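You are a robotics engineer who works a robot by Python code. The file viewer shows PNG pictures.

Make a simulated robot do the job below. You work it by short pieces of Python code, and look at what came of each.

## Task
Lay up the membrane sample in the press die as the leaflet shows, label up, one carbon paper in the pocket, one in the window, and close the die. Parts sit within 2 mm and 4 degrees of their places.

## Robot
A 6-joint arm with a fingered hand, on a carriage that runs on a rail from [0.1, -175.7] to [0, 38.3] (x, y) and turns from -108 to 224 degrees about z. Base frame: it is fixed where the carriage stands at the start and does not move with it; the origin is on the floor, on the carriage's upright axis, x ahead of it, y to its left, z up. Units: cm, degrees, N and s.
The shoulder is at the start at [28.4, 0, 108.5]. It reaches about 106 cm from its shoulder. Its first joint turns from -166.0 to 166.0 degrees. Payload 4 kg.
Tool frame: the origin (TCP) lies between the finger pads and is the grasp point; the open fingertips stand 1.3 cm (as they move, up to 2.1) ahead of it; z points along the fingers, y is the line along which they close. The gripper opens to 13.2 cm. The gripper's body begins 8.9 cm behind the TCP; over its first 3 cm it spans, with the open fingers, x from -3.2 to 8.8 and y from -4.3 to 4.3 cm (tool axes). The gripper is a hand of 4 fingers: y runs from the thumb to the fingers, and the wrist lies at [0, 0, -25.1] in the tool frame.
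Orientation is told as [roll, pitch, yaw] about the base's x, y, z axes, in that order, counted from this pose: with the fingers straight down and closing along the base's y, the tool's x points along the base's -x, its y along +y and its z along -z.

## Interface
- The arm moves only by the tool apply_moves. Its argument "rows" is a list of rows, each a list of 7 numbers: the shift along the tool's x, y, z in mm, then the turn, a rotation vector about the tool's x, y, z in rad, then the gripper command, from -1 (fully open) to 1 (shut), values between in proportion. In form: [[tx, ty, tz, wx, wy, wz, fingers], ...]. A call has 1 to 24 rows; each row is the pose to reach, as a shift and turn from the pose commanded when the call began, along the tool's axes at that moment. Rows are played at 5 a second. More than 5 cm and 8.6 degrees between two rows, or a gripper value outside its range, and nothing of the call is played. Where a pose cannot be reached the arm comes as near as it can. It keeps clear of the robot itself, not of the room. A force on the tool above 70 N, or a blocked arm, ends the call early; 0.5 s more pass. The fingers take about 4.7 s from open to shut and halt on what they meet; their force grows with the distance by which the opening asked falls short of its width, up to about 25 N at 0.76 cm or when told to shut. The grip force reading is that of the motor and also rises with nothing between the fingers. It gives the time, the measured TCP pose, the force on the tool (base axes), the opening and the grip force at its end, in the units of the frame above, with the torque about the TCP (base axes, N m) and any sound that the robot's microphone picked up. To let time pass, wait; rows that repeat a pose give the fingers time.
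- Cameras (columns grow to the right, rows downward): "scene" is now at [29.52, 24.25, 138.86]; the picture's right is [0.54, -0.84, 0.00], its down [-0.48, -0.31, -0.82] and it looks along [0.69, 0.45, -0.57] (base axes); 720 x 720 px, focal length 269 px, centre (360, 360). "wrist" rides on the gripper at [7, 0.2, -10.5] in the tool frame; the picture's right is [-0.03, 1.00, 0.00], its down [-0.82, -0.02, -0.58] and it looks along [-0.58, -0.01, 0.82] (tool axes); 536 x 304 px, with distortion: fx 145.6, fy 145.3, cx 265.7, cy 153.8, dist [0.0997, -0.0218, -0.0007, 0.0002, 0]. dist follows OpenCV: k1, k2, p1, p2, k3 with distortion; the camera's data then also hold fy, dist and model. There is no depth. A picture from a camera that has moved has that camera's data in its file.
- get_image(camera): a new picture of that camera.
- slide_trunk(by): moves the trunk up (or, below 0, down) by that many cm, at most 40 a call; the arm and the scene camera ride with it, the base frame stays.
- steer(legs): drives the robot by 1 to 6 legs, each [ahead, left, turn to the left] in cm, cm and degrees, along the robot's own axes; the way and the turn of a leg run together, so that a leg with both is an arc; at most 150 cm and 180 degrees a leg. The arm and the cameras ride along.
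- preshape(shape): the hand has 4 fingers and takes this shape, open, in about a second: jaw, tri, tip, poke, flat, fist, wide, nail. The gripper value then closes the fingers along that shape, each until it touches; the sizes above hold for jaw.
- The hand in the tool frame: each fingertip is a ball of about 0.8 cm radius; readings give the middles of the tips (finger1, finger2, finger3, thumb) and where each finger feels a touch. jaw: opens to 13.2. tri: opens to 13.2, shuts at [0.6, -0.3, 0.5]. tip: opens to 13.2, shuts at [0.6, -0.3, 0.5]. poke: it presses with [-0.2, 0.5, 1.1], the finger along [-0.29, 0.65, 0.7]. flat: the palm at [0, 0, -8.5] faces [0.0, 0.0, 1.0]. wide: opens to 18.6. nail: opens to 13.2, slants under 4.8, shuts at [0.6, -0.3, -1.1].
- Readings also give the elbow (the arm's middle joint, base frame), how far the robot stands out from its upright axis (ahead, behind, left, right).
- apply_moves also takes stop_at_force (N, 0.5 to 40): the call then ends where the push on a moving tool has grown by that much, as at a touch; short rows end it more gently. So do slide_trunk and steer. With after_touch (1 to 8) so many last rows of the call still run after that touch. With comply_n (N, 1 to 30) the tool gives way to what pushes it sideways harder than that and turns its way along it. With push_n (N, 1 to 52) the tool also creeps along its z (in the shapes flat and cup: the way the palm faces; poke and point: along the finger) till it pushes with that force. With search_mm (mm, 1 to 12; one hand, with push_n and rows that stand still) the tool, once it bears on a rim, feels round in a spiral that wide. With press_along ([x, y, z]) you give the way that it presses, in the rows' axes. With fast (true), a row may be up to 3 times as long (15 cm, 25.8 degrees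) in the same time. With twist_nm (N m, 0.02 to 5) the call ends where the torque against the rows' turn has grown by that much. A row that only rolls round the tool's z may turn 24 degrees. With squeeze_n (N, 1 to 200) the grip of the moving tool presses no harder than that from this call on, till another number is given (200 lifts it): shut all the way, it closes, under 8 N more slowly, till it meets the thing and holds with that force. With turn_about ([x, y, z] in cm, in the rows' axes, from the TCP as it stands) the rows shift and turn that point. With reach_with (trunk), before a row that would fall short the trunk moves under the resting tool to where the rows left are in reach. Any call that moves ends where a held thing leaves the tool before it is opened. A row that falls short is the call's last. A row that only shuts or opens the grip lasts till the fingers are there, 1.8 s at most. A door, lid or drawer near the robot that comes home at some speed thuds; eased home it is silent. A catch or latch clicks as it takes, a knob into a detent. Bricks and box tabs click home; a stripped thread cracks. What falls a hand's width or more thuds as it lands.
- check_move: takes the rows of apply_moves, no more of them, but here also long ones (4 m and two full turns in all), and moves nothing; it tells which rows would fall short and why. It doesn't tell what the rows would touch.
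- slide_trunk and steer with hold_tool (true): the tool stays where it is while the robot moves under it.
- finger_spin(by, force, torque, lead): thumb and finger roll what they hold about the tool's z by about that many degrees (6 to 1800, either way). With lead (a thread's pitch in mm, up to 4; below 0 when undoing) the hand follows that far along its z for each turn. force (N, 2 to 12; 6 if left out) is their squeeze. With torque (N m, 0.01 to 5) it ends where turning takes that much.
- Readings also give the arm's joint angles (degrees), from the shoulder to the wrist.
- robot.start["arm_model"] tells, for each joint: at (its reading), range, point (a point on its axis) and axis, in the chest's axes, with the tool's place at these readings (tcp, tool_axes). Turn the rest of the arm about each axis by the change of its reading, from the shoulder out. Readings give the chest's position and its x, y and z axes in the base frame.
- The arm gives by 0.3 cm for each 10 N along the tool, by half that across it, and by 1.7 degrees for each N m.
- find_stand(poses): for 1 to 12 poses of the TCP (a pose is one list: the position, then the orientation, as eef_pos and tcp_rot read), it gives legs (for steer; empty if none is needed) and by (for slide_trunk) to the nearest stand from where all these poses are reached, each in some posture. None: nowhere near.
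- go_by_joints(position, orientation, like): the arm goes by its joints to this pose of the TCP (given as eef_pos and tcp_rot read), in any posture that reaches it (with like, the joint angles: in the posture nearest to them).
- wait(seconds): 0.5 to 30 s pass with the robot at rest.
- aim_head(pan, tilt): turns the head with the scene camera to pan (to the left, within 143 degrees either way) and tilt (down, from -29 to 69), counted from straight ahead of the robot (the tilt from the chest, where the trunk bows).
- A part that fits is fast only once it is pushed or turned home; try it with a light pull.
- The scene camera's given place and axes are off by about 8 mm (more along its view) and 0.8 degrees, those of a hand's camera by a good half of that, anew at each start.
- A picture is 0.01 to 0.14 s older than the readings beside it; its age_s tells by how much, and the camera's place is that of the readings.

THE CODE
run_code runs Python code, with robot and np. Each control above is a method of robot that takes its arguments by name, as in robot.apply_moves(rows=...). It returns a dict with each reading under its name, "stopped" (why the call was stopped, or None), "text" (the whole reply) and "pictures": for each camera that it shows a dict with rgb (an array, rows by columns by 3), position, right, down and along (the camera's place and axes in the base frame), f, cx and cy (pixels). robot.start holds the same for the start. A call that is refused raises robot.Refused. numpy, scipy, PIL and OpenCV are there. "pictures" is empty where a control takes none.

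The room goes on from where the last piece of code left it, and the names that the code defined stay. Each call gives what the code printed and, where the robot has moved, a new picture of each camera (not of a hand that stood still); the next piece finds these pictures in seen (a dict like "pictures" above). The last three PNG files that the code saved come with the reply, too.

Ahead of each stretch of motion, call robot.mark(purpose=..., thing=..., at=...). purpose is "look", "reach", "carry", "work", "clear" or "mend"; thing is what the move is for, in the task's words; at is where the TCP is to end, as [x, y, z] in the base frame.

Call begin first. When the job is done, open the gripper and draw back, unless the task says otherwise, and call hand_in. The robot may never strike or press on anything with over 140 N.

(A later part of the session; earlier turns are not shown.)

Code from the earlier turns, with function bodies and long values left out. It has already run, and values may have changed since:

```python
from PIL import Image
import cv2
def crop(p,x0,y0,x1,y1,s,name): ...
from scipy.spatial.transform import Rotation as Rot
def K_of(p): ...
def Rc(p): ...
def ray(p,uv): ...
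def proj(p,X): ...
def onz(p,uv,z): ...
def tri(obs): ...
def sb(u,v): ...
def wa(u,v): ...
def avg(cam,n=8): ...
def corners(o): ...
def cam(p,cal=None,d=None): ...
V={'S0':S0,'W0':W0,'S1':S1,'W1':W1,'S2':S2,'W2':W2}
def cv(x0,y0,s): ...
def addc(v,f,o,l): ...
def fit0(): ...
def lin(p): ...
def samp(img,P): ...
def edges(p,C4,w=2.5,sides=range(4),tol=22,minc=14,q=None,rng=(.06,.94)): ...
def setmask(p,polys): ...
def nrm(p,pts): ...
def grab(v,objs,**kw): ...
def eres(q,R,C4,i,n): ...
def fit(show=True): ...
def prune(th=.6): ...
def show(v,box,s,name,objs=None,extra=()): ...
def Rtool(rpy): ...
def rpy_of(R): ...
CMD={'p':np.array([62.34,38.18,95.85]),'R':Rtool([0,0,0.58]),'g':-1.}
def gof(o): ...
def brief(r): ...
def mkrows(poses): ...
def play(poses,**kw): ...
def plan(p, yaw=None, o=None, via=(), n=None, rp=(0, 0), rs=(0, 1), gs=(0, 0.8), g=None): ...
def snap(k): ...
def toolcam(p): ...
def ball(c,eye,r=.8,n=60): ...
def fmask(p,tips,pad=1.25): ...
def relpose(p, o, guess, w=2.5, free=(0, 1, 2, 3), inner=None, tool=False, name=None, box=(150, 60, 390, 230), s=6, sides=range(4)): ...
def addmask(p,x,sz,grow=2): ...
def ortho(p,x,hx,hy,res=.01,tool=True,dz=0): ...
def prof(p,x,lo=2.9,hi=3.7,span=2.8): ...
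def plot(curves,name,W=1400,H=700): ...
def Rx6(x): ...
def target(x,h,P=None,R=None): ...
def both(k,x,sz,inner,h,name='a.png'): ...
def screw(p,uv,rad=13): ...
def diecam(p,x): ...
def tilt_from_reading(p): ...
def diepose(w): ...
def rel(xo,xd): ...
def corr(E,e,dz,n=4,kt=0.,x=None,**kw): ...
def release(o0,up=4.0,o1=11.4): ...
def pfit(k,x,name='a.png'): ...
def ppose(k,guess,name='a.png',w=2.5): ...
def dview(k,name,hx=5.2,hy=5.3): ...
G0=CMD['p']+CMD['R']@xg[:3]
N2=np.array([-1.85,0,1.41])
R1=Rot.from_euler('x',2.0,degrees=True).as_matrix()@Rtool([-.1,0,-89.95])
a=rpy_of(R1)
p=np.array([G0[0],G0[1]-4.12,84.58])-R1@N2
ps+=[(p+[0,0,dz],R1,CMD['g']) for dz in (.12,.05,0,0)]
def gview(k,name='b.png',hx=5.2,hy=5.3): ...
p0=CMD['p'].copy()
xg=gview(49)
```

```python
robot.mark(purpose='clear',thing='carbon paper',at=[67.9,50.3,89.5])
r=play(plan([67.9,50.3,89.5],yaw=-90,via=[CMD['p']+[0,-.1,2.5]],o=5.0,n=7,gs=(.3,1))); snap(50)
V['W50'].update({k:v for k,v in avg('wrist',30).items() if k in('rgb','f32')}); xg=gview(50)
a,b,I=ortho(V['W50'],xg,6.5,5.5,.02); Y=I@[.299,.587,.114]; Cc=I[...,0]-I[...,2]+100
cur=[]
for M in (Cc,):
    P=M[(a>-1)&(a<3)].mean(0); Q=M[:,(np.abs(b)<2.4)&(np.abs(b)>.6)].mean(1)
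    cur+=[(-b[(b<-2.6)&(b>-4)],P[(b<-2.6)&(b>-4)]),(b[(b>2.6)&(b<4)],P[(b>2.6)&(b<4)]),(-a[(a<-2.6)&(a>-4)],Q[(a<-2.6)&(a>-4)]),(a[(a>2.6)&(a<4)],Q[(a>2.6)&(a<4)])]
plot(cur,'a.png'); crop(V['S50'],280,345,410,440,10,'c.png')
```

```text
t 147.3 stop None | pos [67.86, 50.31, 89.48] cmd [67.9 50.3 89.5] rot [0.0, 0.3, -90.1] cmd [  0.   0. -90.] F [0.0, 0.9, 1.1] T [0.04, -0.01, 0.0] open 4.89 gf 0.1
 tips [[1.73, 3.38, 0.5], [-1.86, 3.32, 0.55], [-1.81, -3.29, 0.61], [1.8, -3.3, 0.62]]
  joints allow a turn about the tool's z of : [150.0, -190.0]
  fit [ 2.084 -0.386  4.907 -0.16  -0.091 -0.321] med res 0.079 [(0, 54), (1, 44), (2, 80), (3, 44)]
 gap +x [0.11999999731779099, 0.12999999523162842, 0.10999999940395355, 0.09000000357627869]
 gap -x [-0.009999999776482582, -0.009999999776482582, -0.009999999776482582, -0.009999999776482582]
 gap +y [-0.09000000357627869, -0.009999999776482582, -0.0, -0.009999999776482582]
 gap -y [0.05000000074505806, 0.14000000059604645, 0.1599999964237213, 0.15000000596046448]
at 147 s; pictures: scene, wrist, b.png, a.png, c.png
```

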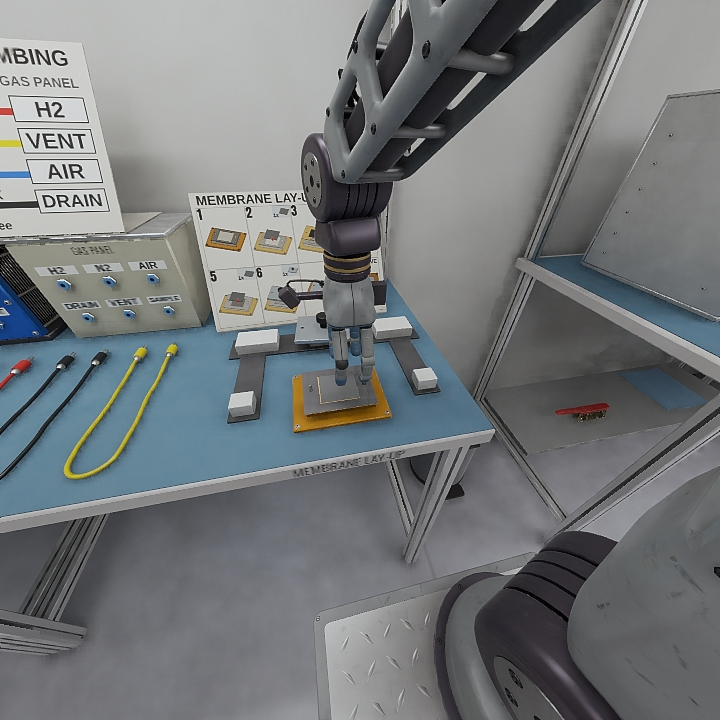

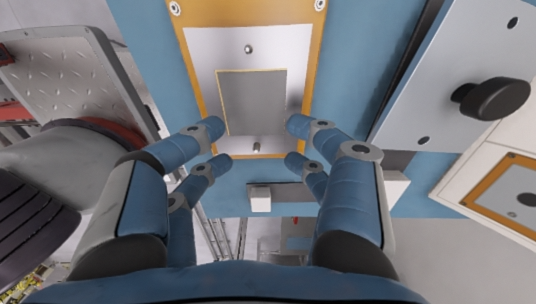

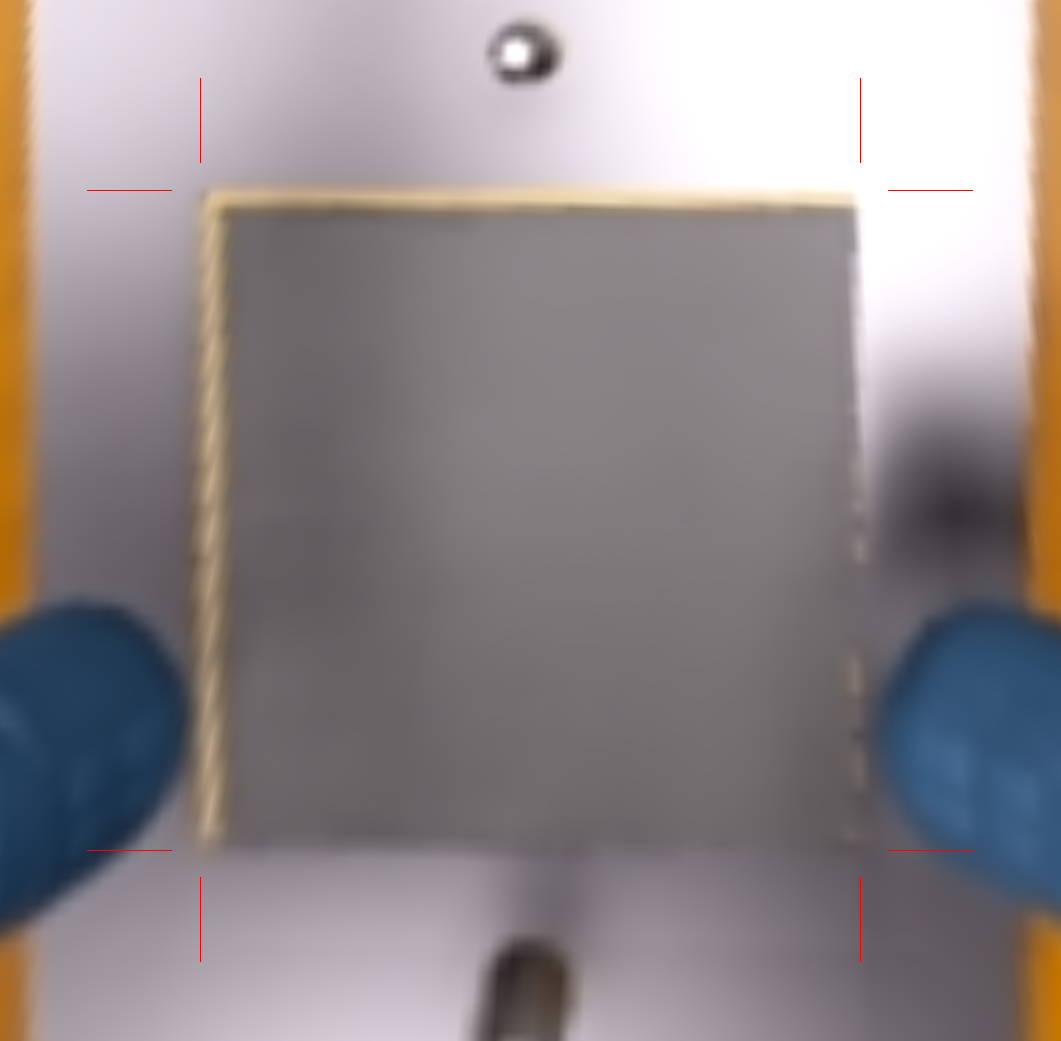

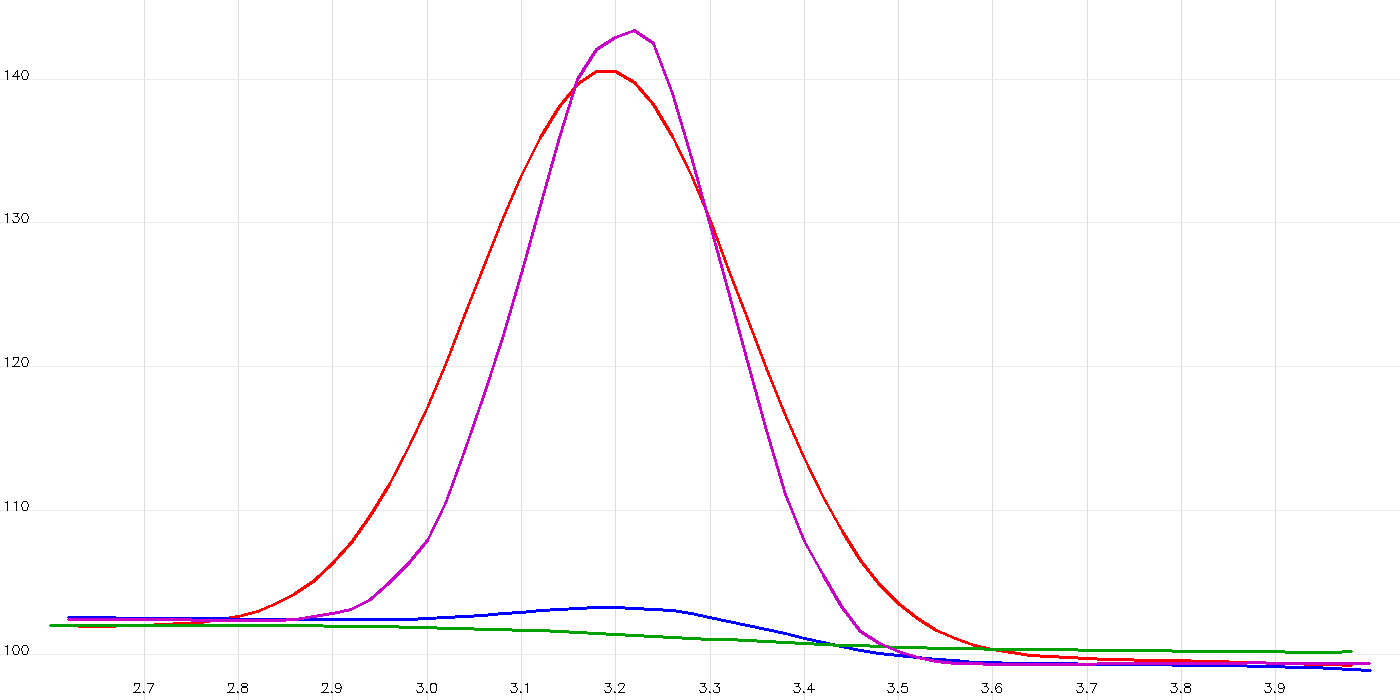

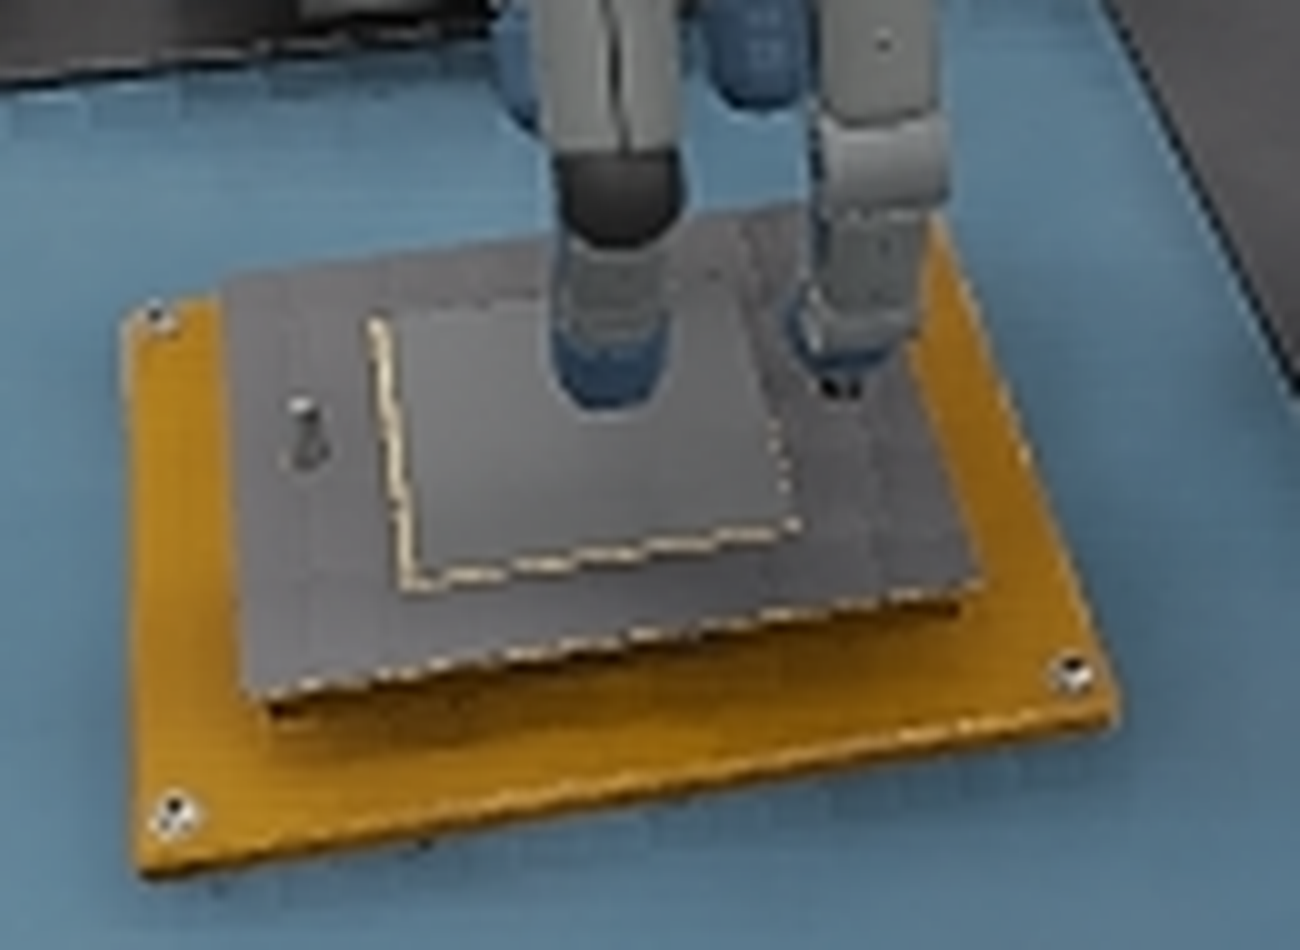

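```python
crop(V['W27'],370,20,536,200,7,'a.png'); crop(V['S30'],285,305,365,355,16,'b.png'); crop(V['W28'],215,180,315,270,12,'c.png')
```

```text
at 147 s; pictures: a.png, b.png, c.png
```

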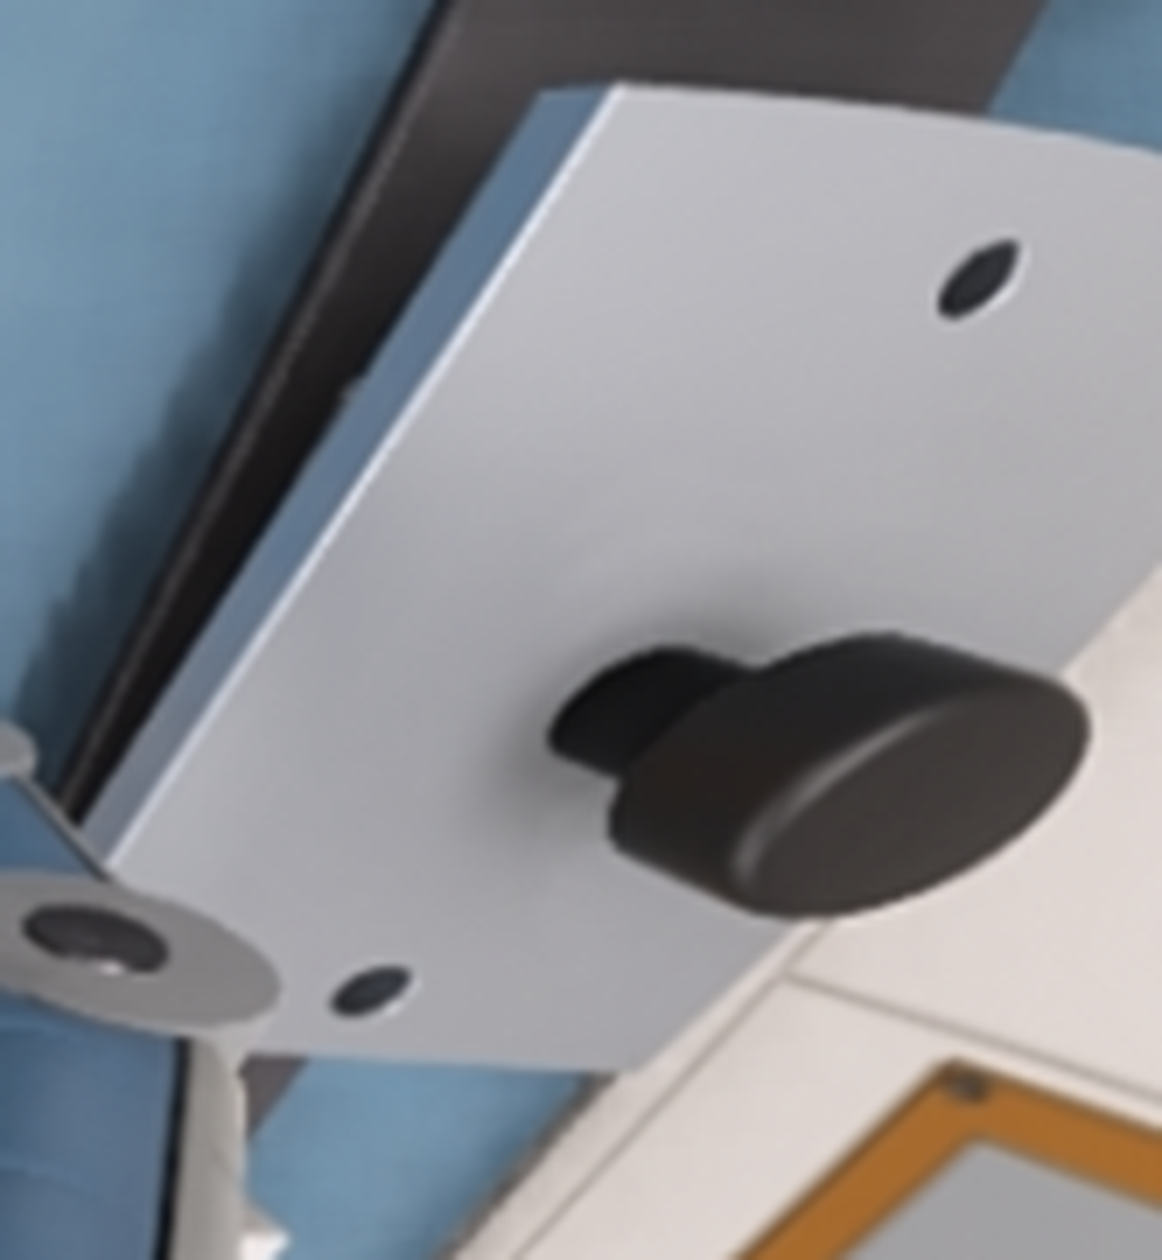

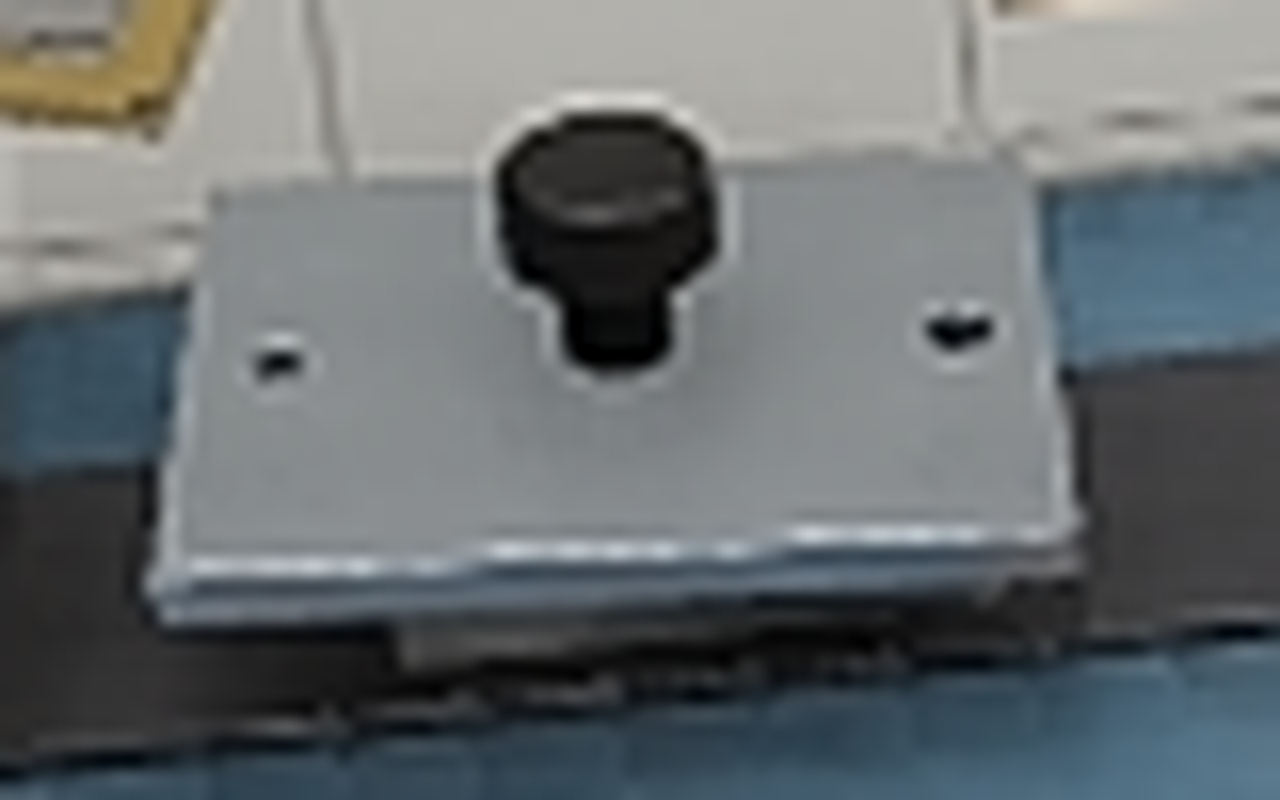

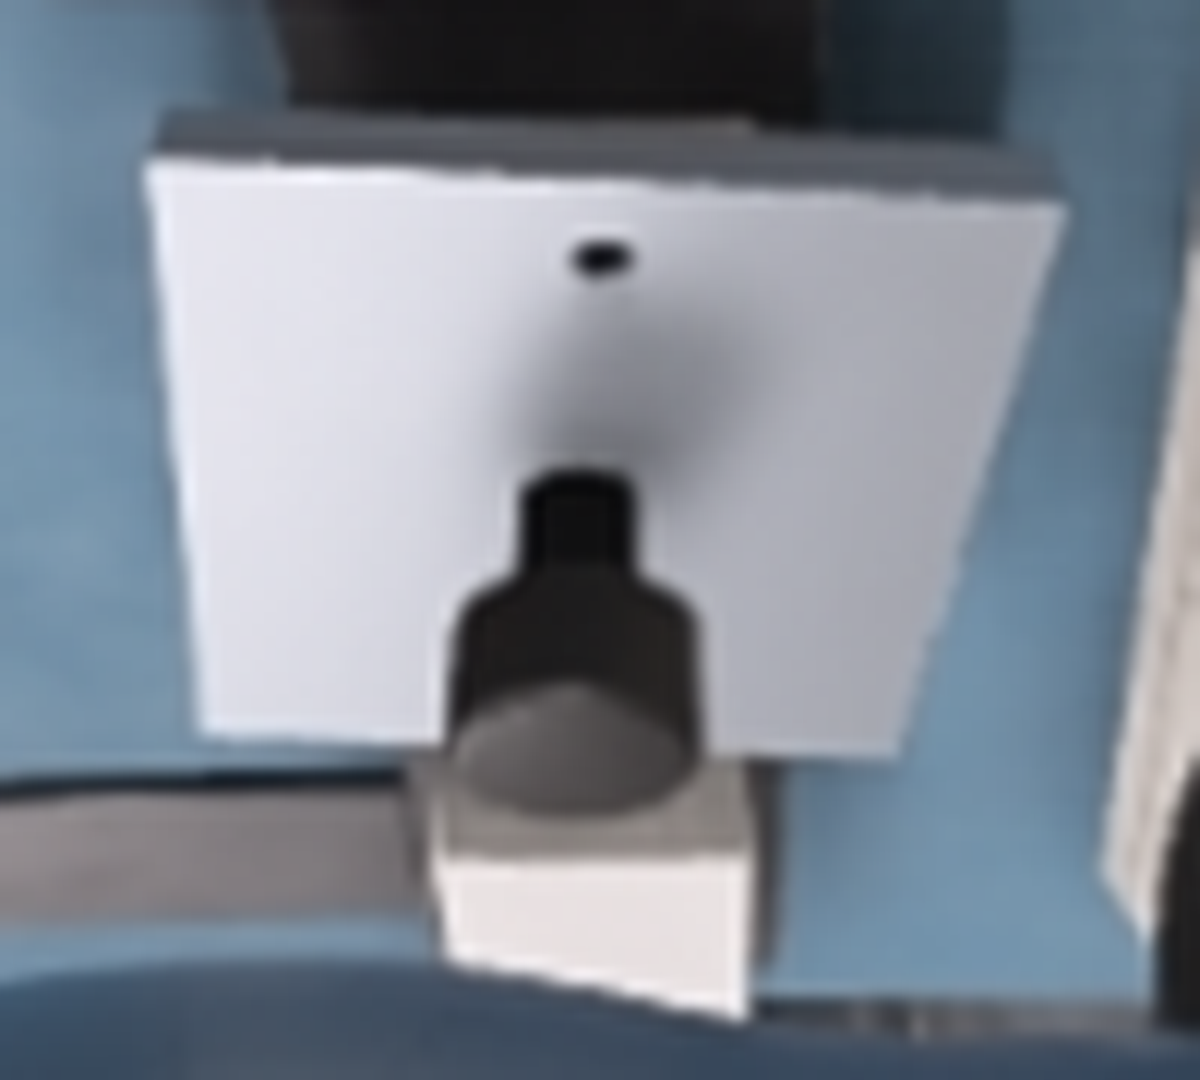

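```python
fa=cv(370,20,7); fb=cv(285,305,16); fc=cv(215,180,12); A_,B_,C_=cam(V['W27']),cam(V['S30']),cam(V['W28'])
pts={'thin':((980,281),(277,362),(603,257)),'thick':((372,992),(958,328),None),'knobtop':((920,795),(603,167),(575,755)),'nL top':((617,83),(150,580),(145,160)),'nL bot':((538,93),(158,628),(167,108)),'fR':((637,1072),(1022,152),(899,755))}
Xs={}
for k,u in pts.items():
    Xs[k],e_=tri([(q,f(*x)) for q,f,x in zip((A_,B_,C_),(fa,fb,fc),u) if x]); print(k,Xs[k],e_)
d=Xs['thin']-Xs['thick']; print('centre',(Xs['thin']+Xs['thick'])/2,'yaw',np.degrees(np.arctan2(-d[0],d[1])))
c=(Xs['thin']+Xs['thick'])/2; t=np.linspace(0,2*np.pi,80)
ring=lambda r_,z:np.c_[c[0]+r_*np.cos(t),c[1]+r_*np.sin(t),np.full(80,z)]
show(V['W27'],(430,90,536,170),10,'a.png',extra=[ring(1.5,c[2]+3.15),ring(1.5,c[2]+1.9),ring(.7,c[2])])
```

```text
thin [86.359 57.533 85.478] [array([-0.6, -0.8]), array([ 0.1, -0. ]), array([0.2, 0.4])]
thick [85.272 48.193 85.631] [array([-0.4, -0.3]), array([ 0. , -0.2])]
knobtop [85.896 52.901 88.368] [array([-1.5,  0.2]), array([-0.2, -0.3]), array([ 0. , -0.2])]
nL top [81.494 59.336 85.448] [array([-0.6, -0.6]), array([ 0.1, -0.1]), array([0.1, 0.2])]
nL bot [81.531 59.313 84.664] [array([ 0. , -0.8]), array([ 0.2, -0.2]), array([-0. , -0.1])]
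fR [90.271 46.385 85.446] [array([-0.4, -1. ]), array([ 0.2, -0.3]), array([-0.1,  0.3])]
centre [85.815 52.863 85.555] yaw -6.642867295438839
at 147 s; pictures: a.png
```

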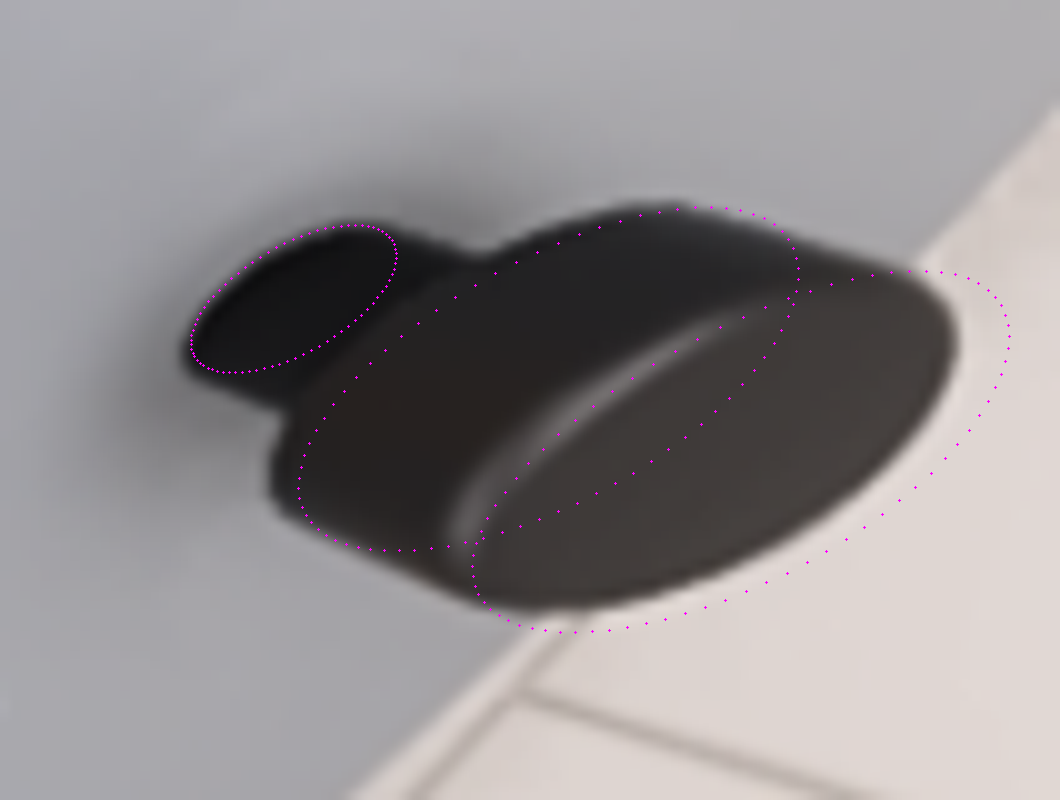

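```python
robot.mark(purpose='reach',thing='die lid',at=[85.8,52.93,88.25])
r=play(plan([85.8,52.93,88.25],yaw=-96.3,o=3.4,via=[[68.5,50.5,94.5],[78,52.5,92.5],[85.8,52.93,92.5],[85.8,52.93,92]],n=18),stop_at_force=None) if False else play(plan([85.8,52.93,88.25],yaw=-96.3,o=3.4,via=[[68.5,50.5,94.5],[78,52.5,92.5],[85.8,52.93,92.5],[85.8,52.93,92]],n=18))
snap(51); LS=(12.0,10.0)
fmask(V['W51'],r['fingertips'],1.2)
xl=relpose(V['W51'],LS,[0,0,2.75,0],tool=True,w=4,name='a.png',box=(140,10,390,220),s=6)
```

```text
t 151.2 stop None | pos [85.76, 52.94, 87.94] cmd [85.8  52.93 88.25] rot [-0.1, 0.1, -96.0] cmd [  0.    0.  -96.3] F [-0.1, -0.3, 0.7] T [0.02, -0.01, 0.03] open 3.45 gf 0.0
 tips [[1.86, 2.52, 0.49], [-1.76, 2.51, 0.57], [-1.82, -2.46, 0.57], [1.73, -2.46, 0.67]]
  joints allow a turn about the tool's z of : [150.0, -190.0]
  fit [ 0.027 -0.032  2.613 -0.267  0.     0.   ] med res 0.127 [(0, 42), (1, 28), (2, 80), (3, 27)]
at 151 s; pictures: scene, wrist, a.png
```

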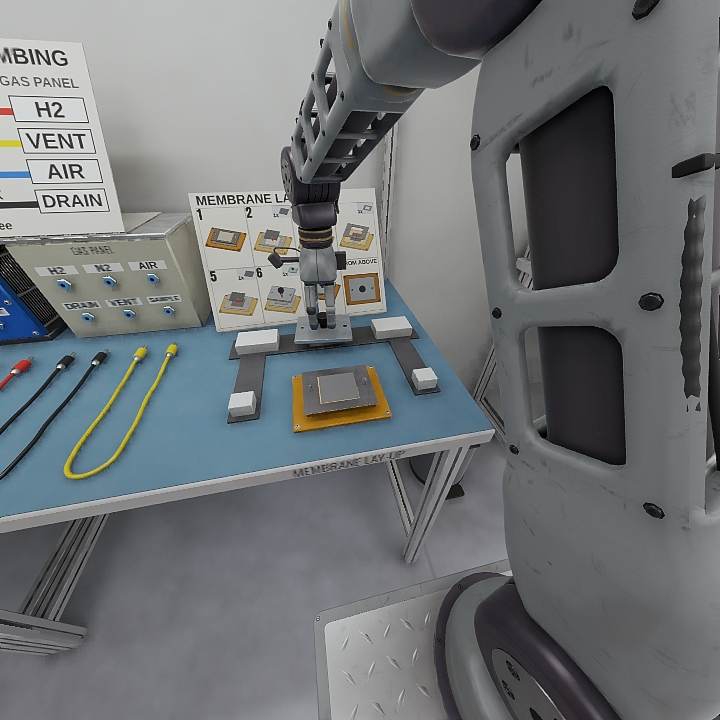

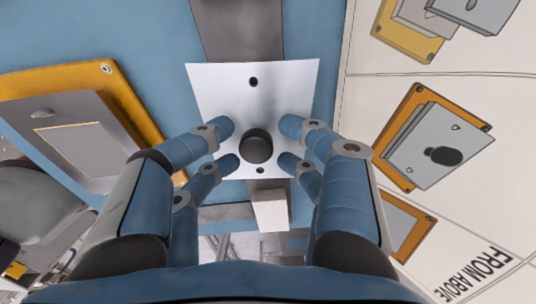

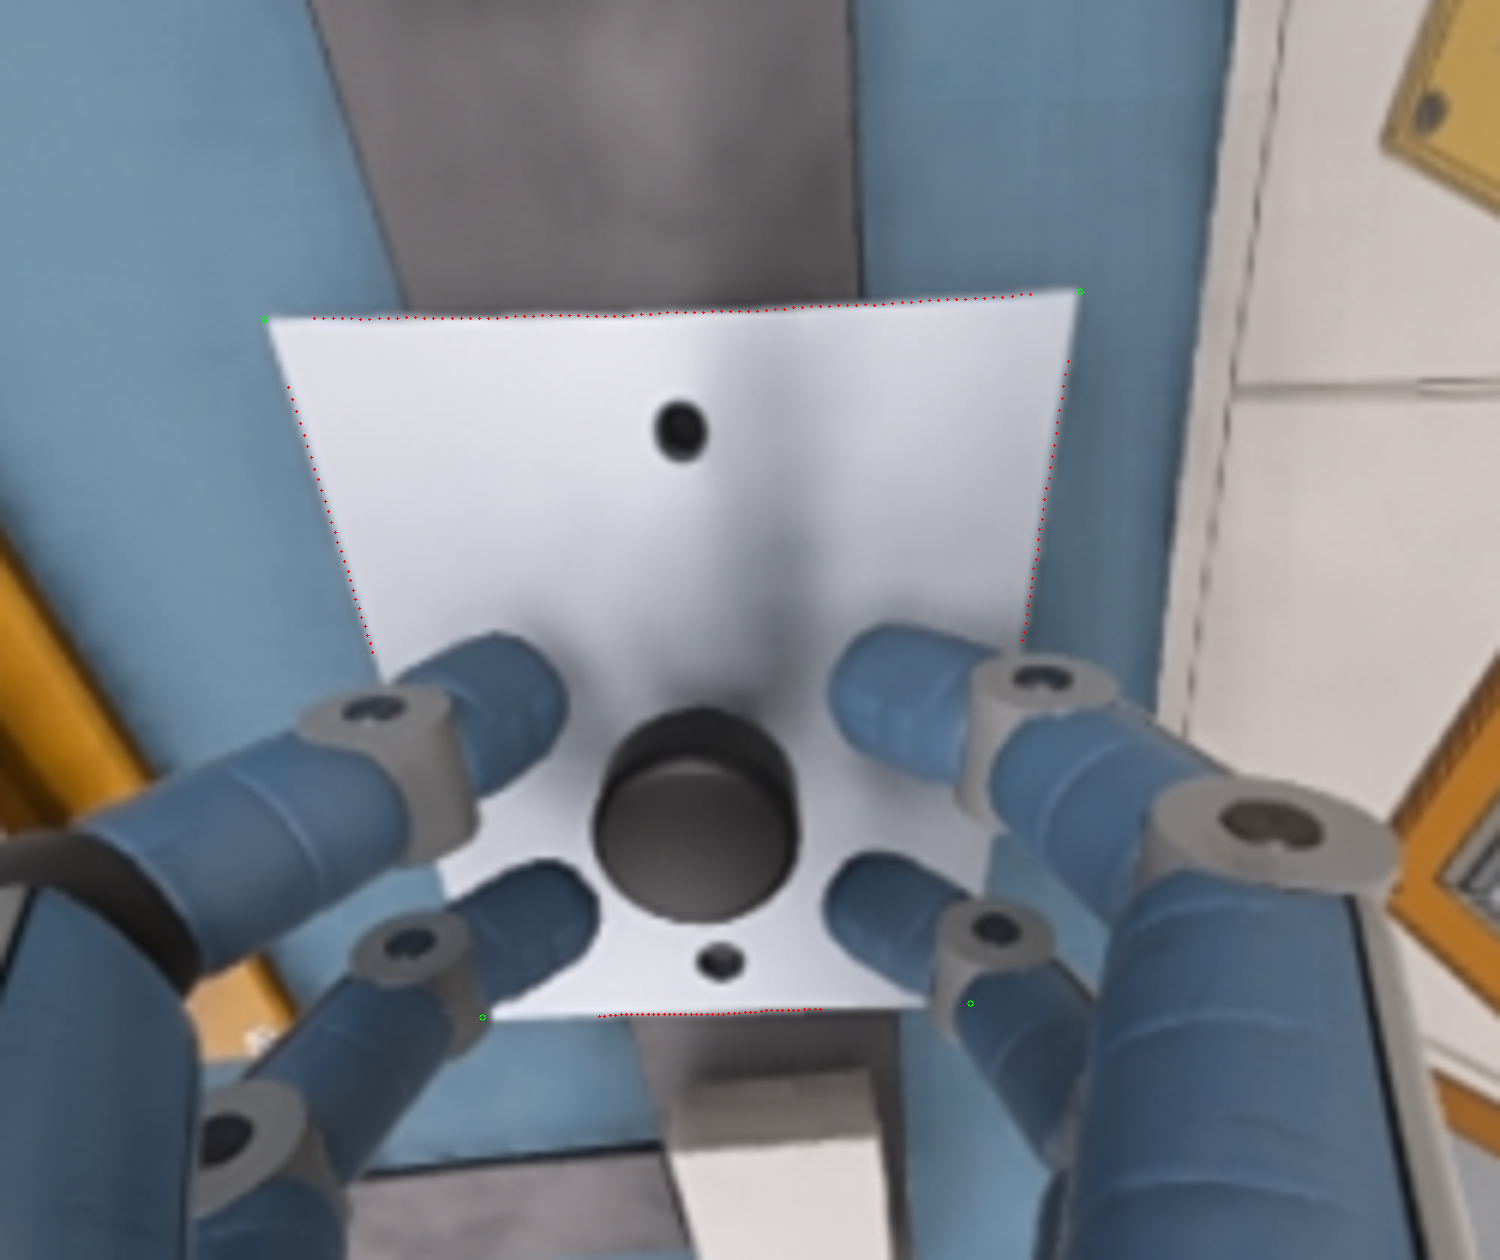

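```python
r=play([(CMD['p'],CMD['R'],1.)],squeeze_n=12); snap(52)
xl=both(52,xl,LS,None,0)
```

```text
t 153.5 stop None | pos [85.76, 52.93, 87.93] cmd [85.8  52.93 88.25] rot [0.0, 0.1, -96.0] cmd [  0.    0.  -96.3] F [-0.2, -0.3, -0.1] T [0.0, 0.02, 0.01] open 0.36 gf 8.2
 tips [[1.84, 0.62, 0.51], [-1.75, 0.63, 0.48], [-1.79, -0.79, 0.54], [1.94, -0.77, 0.42]]
  mean force : [-0.05, -0.02, -0.09]
  touch : [[1.36, 0.26, 0.55], [-1.43, 0.44, 0.43], [-1.35, -0.58, 0.5], [1.5, -0.38, 0.41]]
  joints allow a turn about the tool's z of : [150.0, -190.0]
  fit [ 0.005 -0.05   2.572 -2.423  1.403 -0.905] med res 0.061 [(1, 40), (2, 80), (3, 30)]
at 154 s; pictures: scene, wrist, a.png
```

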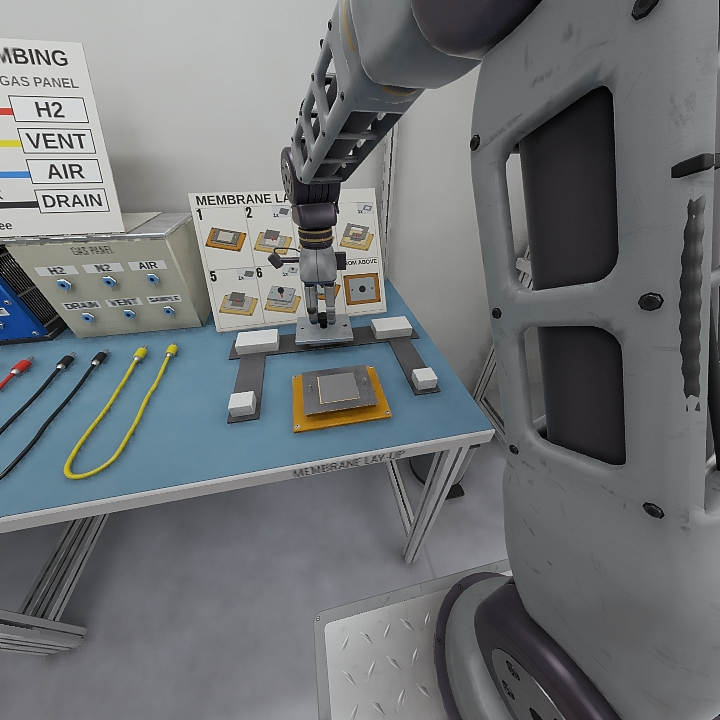

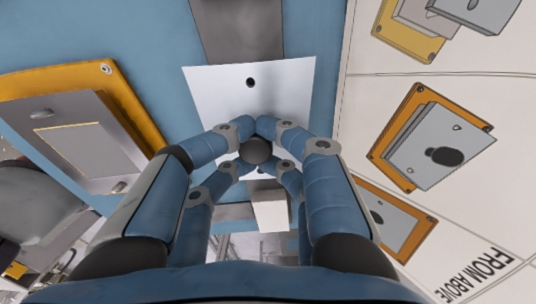

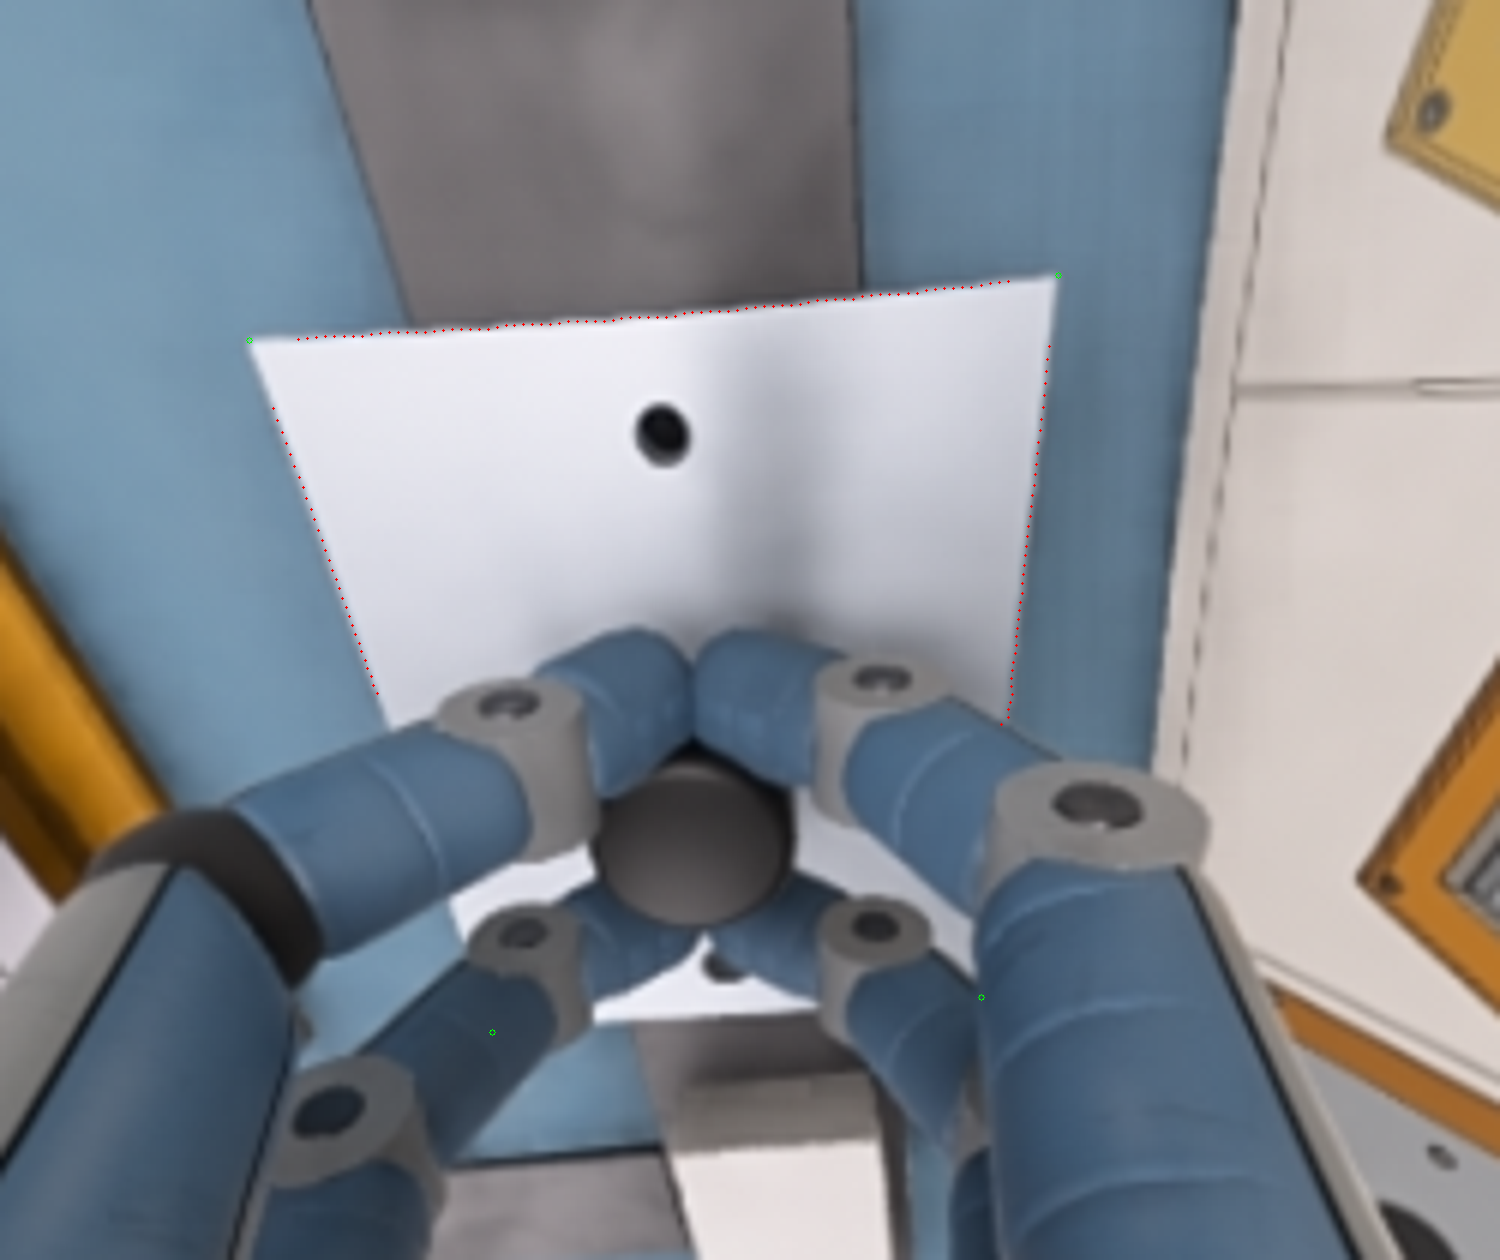

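```python
robot.mark(purpose='carry',thing='die lid',at=[67.55,52.35,87.9])
ps=plan(CMD['p']+[0,0,1.0],n=5); ps+=[ps[-1]]*2
r=play(ps); snap(53)
def lfit(k,x,name='a.png'):
    w=V['W%d'%k]; fmask(w,w['r']['fingertips'],1.2); w['mask'][176:184,241:273]=0
    return relpose(w,LS,x,tool=True,w=3,free=range(6),name=name,box=(140,10,390,220),s=6)
xl=lfit(52,xl); xl=lfit(53,xl)
```

```text
t 155.1 stop None | pos [85.91, 52.93, 89.05] cmd [85.8  52.93 89.25] rot [0.0, 0.2, -96.0] cmd [  0.    0.  -96.3] F [-0.6, 0.3, -2.2] T [0.0, -0.01, 0.02] open 0.27 gf 12.4
 tips [[1.84, 0.62, 0.51], [-1.81, 0.64, 0.32], [-1.8, -0.76, 0.49], [1.92, -0.58, 0.24]]
  mean force : [0.06, 0.02, -2.75]
  touch : [[1.47, 0.32, 0.49], [-1.42, 0.35, 0.39], [-1.42, -0.61, 0.51], [1.57, -0.4, 0.33]]
  joints allow a turn about the tool's z of : [150.0, -190.0]
  fit [ 0.004 -0.1    2.537 -2.484 -0.344 -0.784] med res 0.061 [(0, 36), (1, 39), (2, 80), (3, 30)]
  fit [ 0.023 -0.073  2.561 -5.063 -0.858 -0.709] med res 0.061 [(0, 36), (1, 41), (2, 80), (3, 31)]
at 155 s; pictures: scene, wrist, a.png
```

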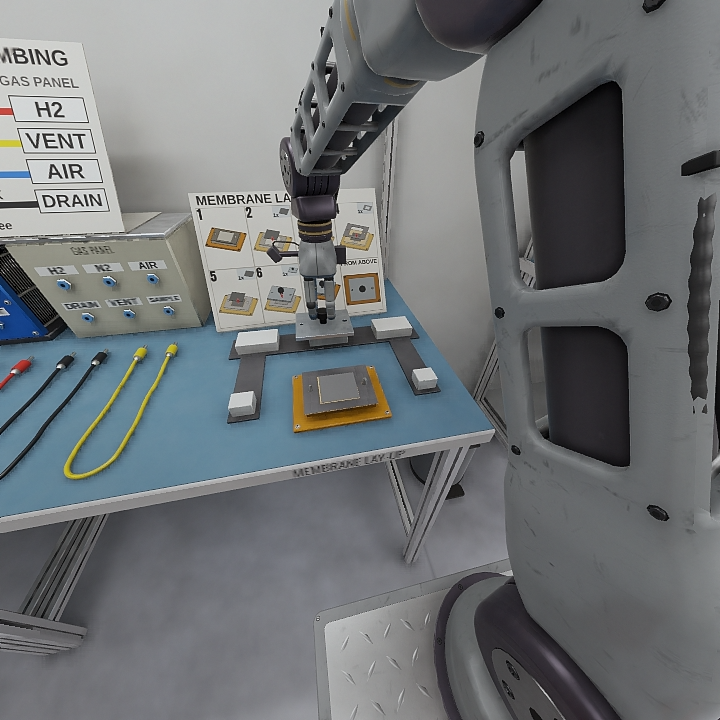

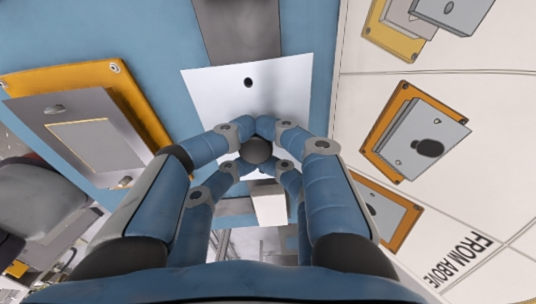

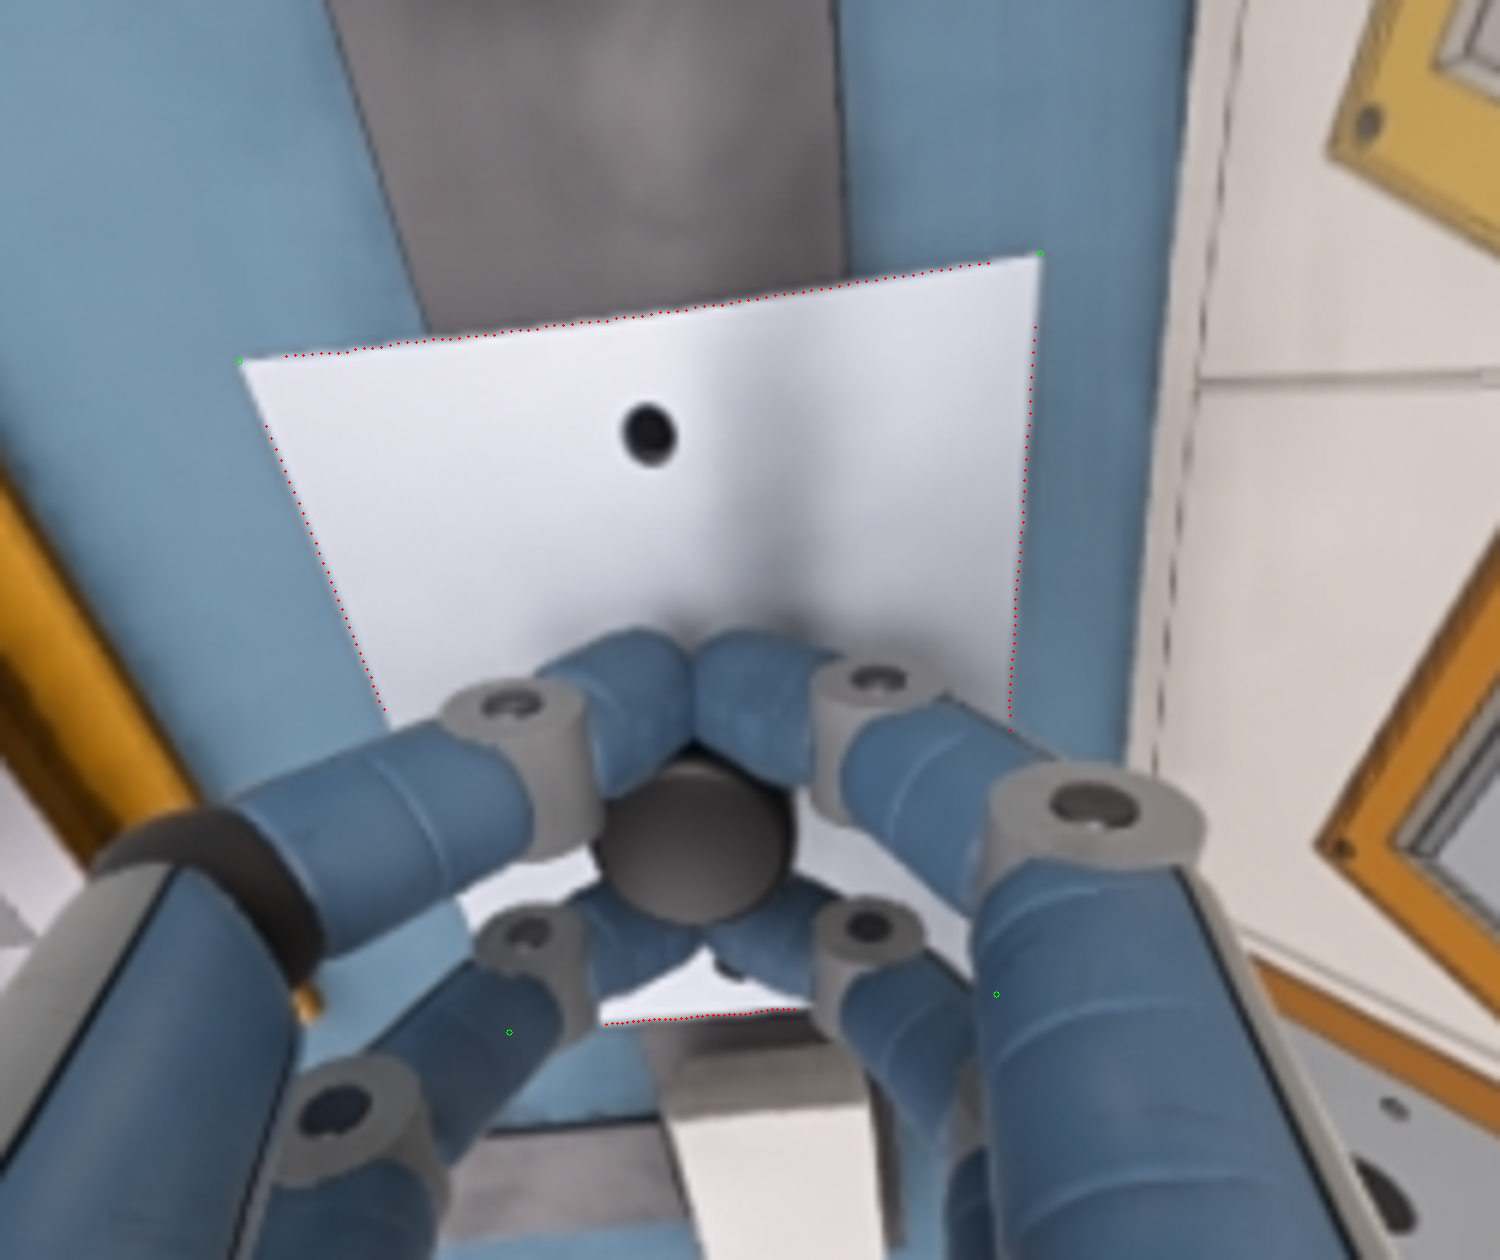

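```python
DIE=np.array([67.53,52.36,84.40])
p,e=target(xl,2.85); print(p,e)
r=play(plan(p,yaw=e[2],rp=e[:2],via=[[84.5,52.9,91.3],[p[0],p[1],91.5]],n=16)); snap(54)
xl=lfit(54,xl); xd=diepose(V['W54'])
def bot(x): return np.r_[x[:3]+Rx6(x)@np.array([0,0,.75]),x[3:]]
E,e=rel(bot(xl),xd)
```

```text
[67.636 52.296 89.809] [ -0.858   0.709 -95.123]
t 158.7 stop None | pos [67.63, 52.52, 89.62] cmd [67.64 52.3  89.81] rot [-0.9, 0.7, -95.3] cmd [ -0.86   0.71 -95.12] F [-0.8, 0.3, -2.5] T [0.01, 0.02, -0.02] open 0.27 gf 11.6
 tips [[1.84, 0.62, 0.51], [-1.81, 0.64, 0.32], [-1.8, -0.76, 0.49], [1.92, -0.58, 0.24]]
  touch : [[1.51, 0.34, 0.46], [-1.47, 0.3, 0.43], [-1.42, -0.46, 0.48], [1.64, -0.26, 0.4]]
  joints allow a turn about the tool's z of : [140.0, -190.0]
  fit [ 0.021 -0.073  2.576 -5.202 -0.759 -0.738] med res 0.079 [(0, 36), (1, 42), (2, 80), (3, 31)]
  die [-0.167 -0.125  5.329 -5.214 -0.949 -0.747] expected [-0.012 -0.031  5.411 -5.156 -0.949 -0.747]
  thin hole [ 0.142  0.11  -2.005] middle [ 0.142  0.109 -2.003] thick hole [ 0.142  0.108 -2.001] angles [0.012 0.189 0.026]
at 159 s; pictures: scene, wrist, a.png
```

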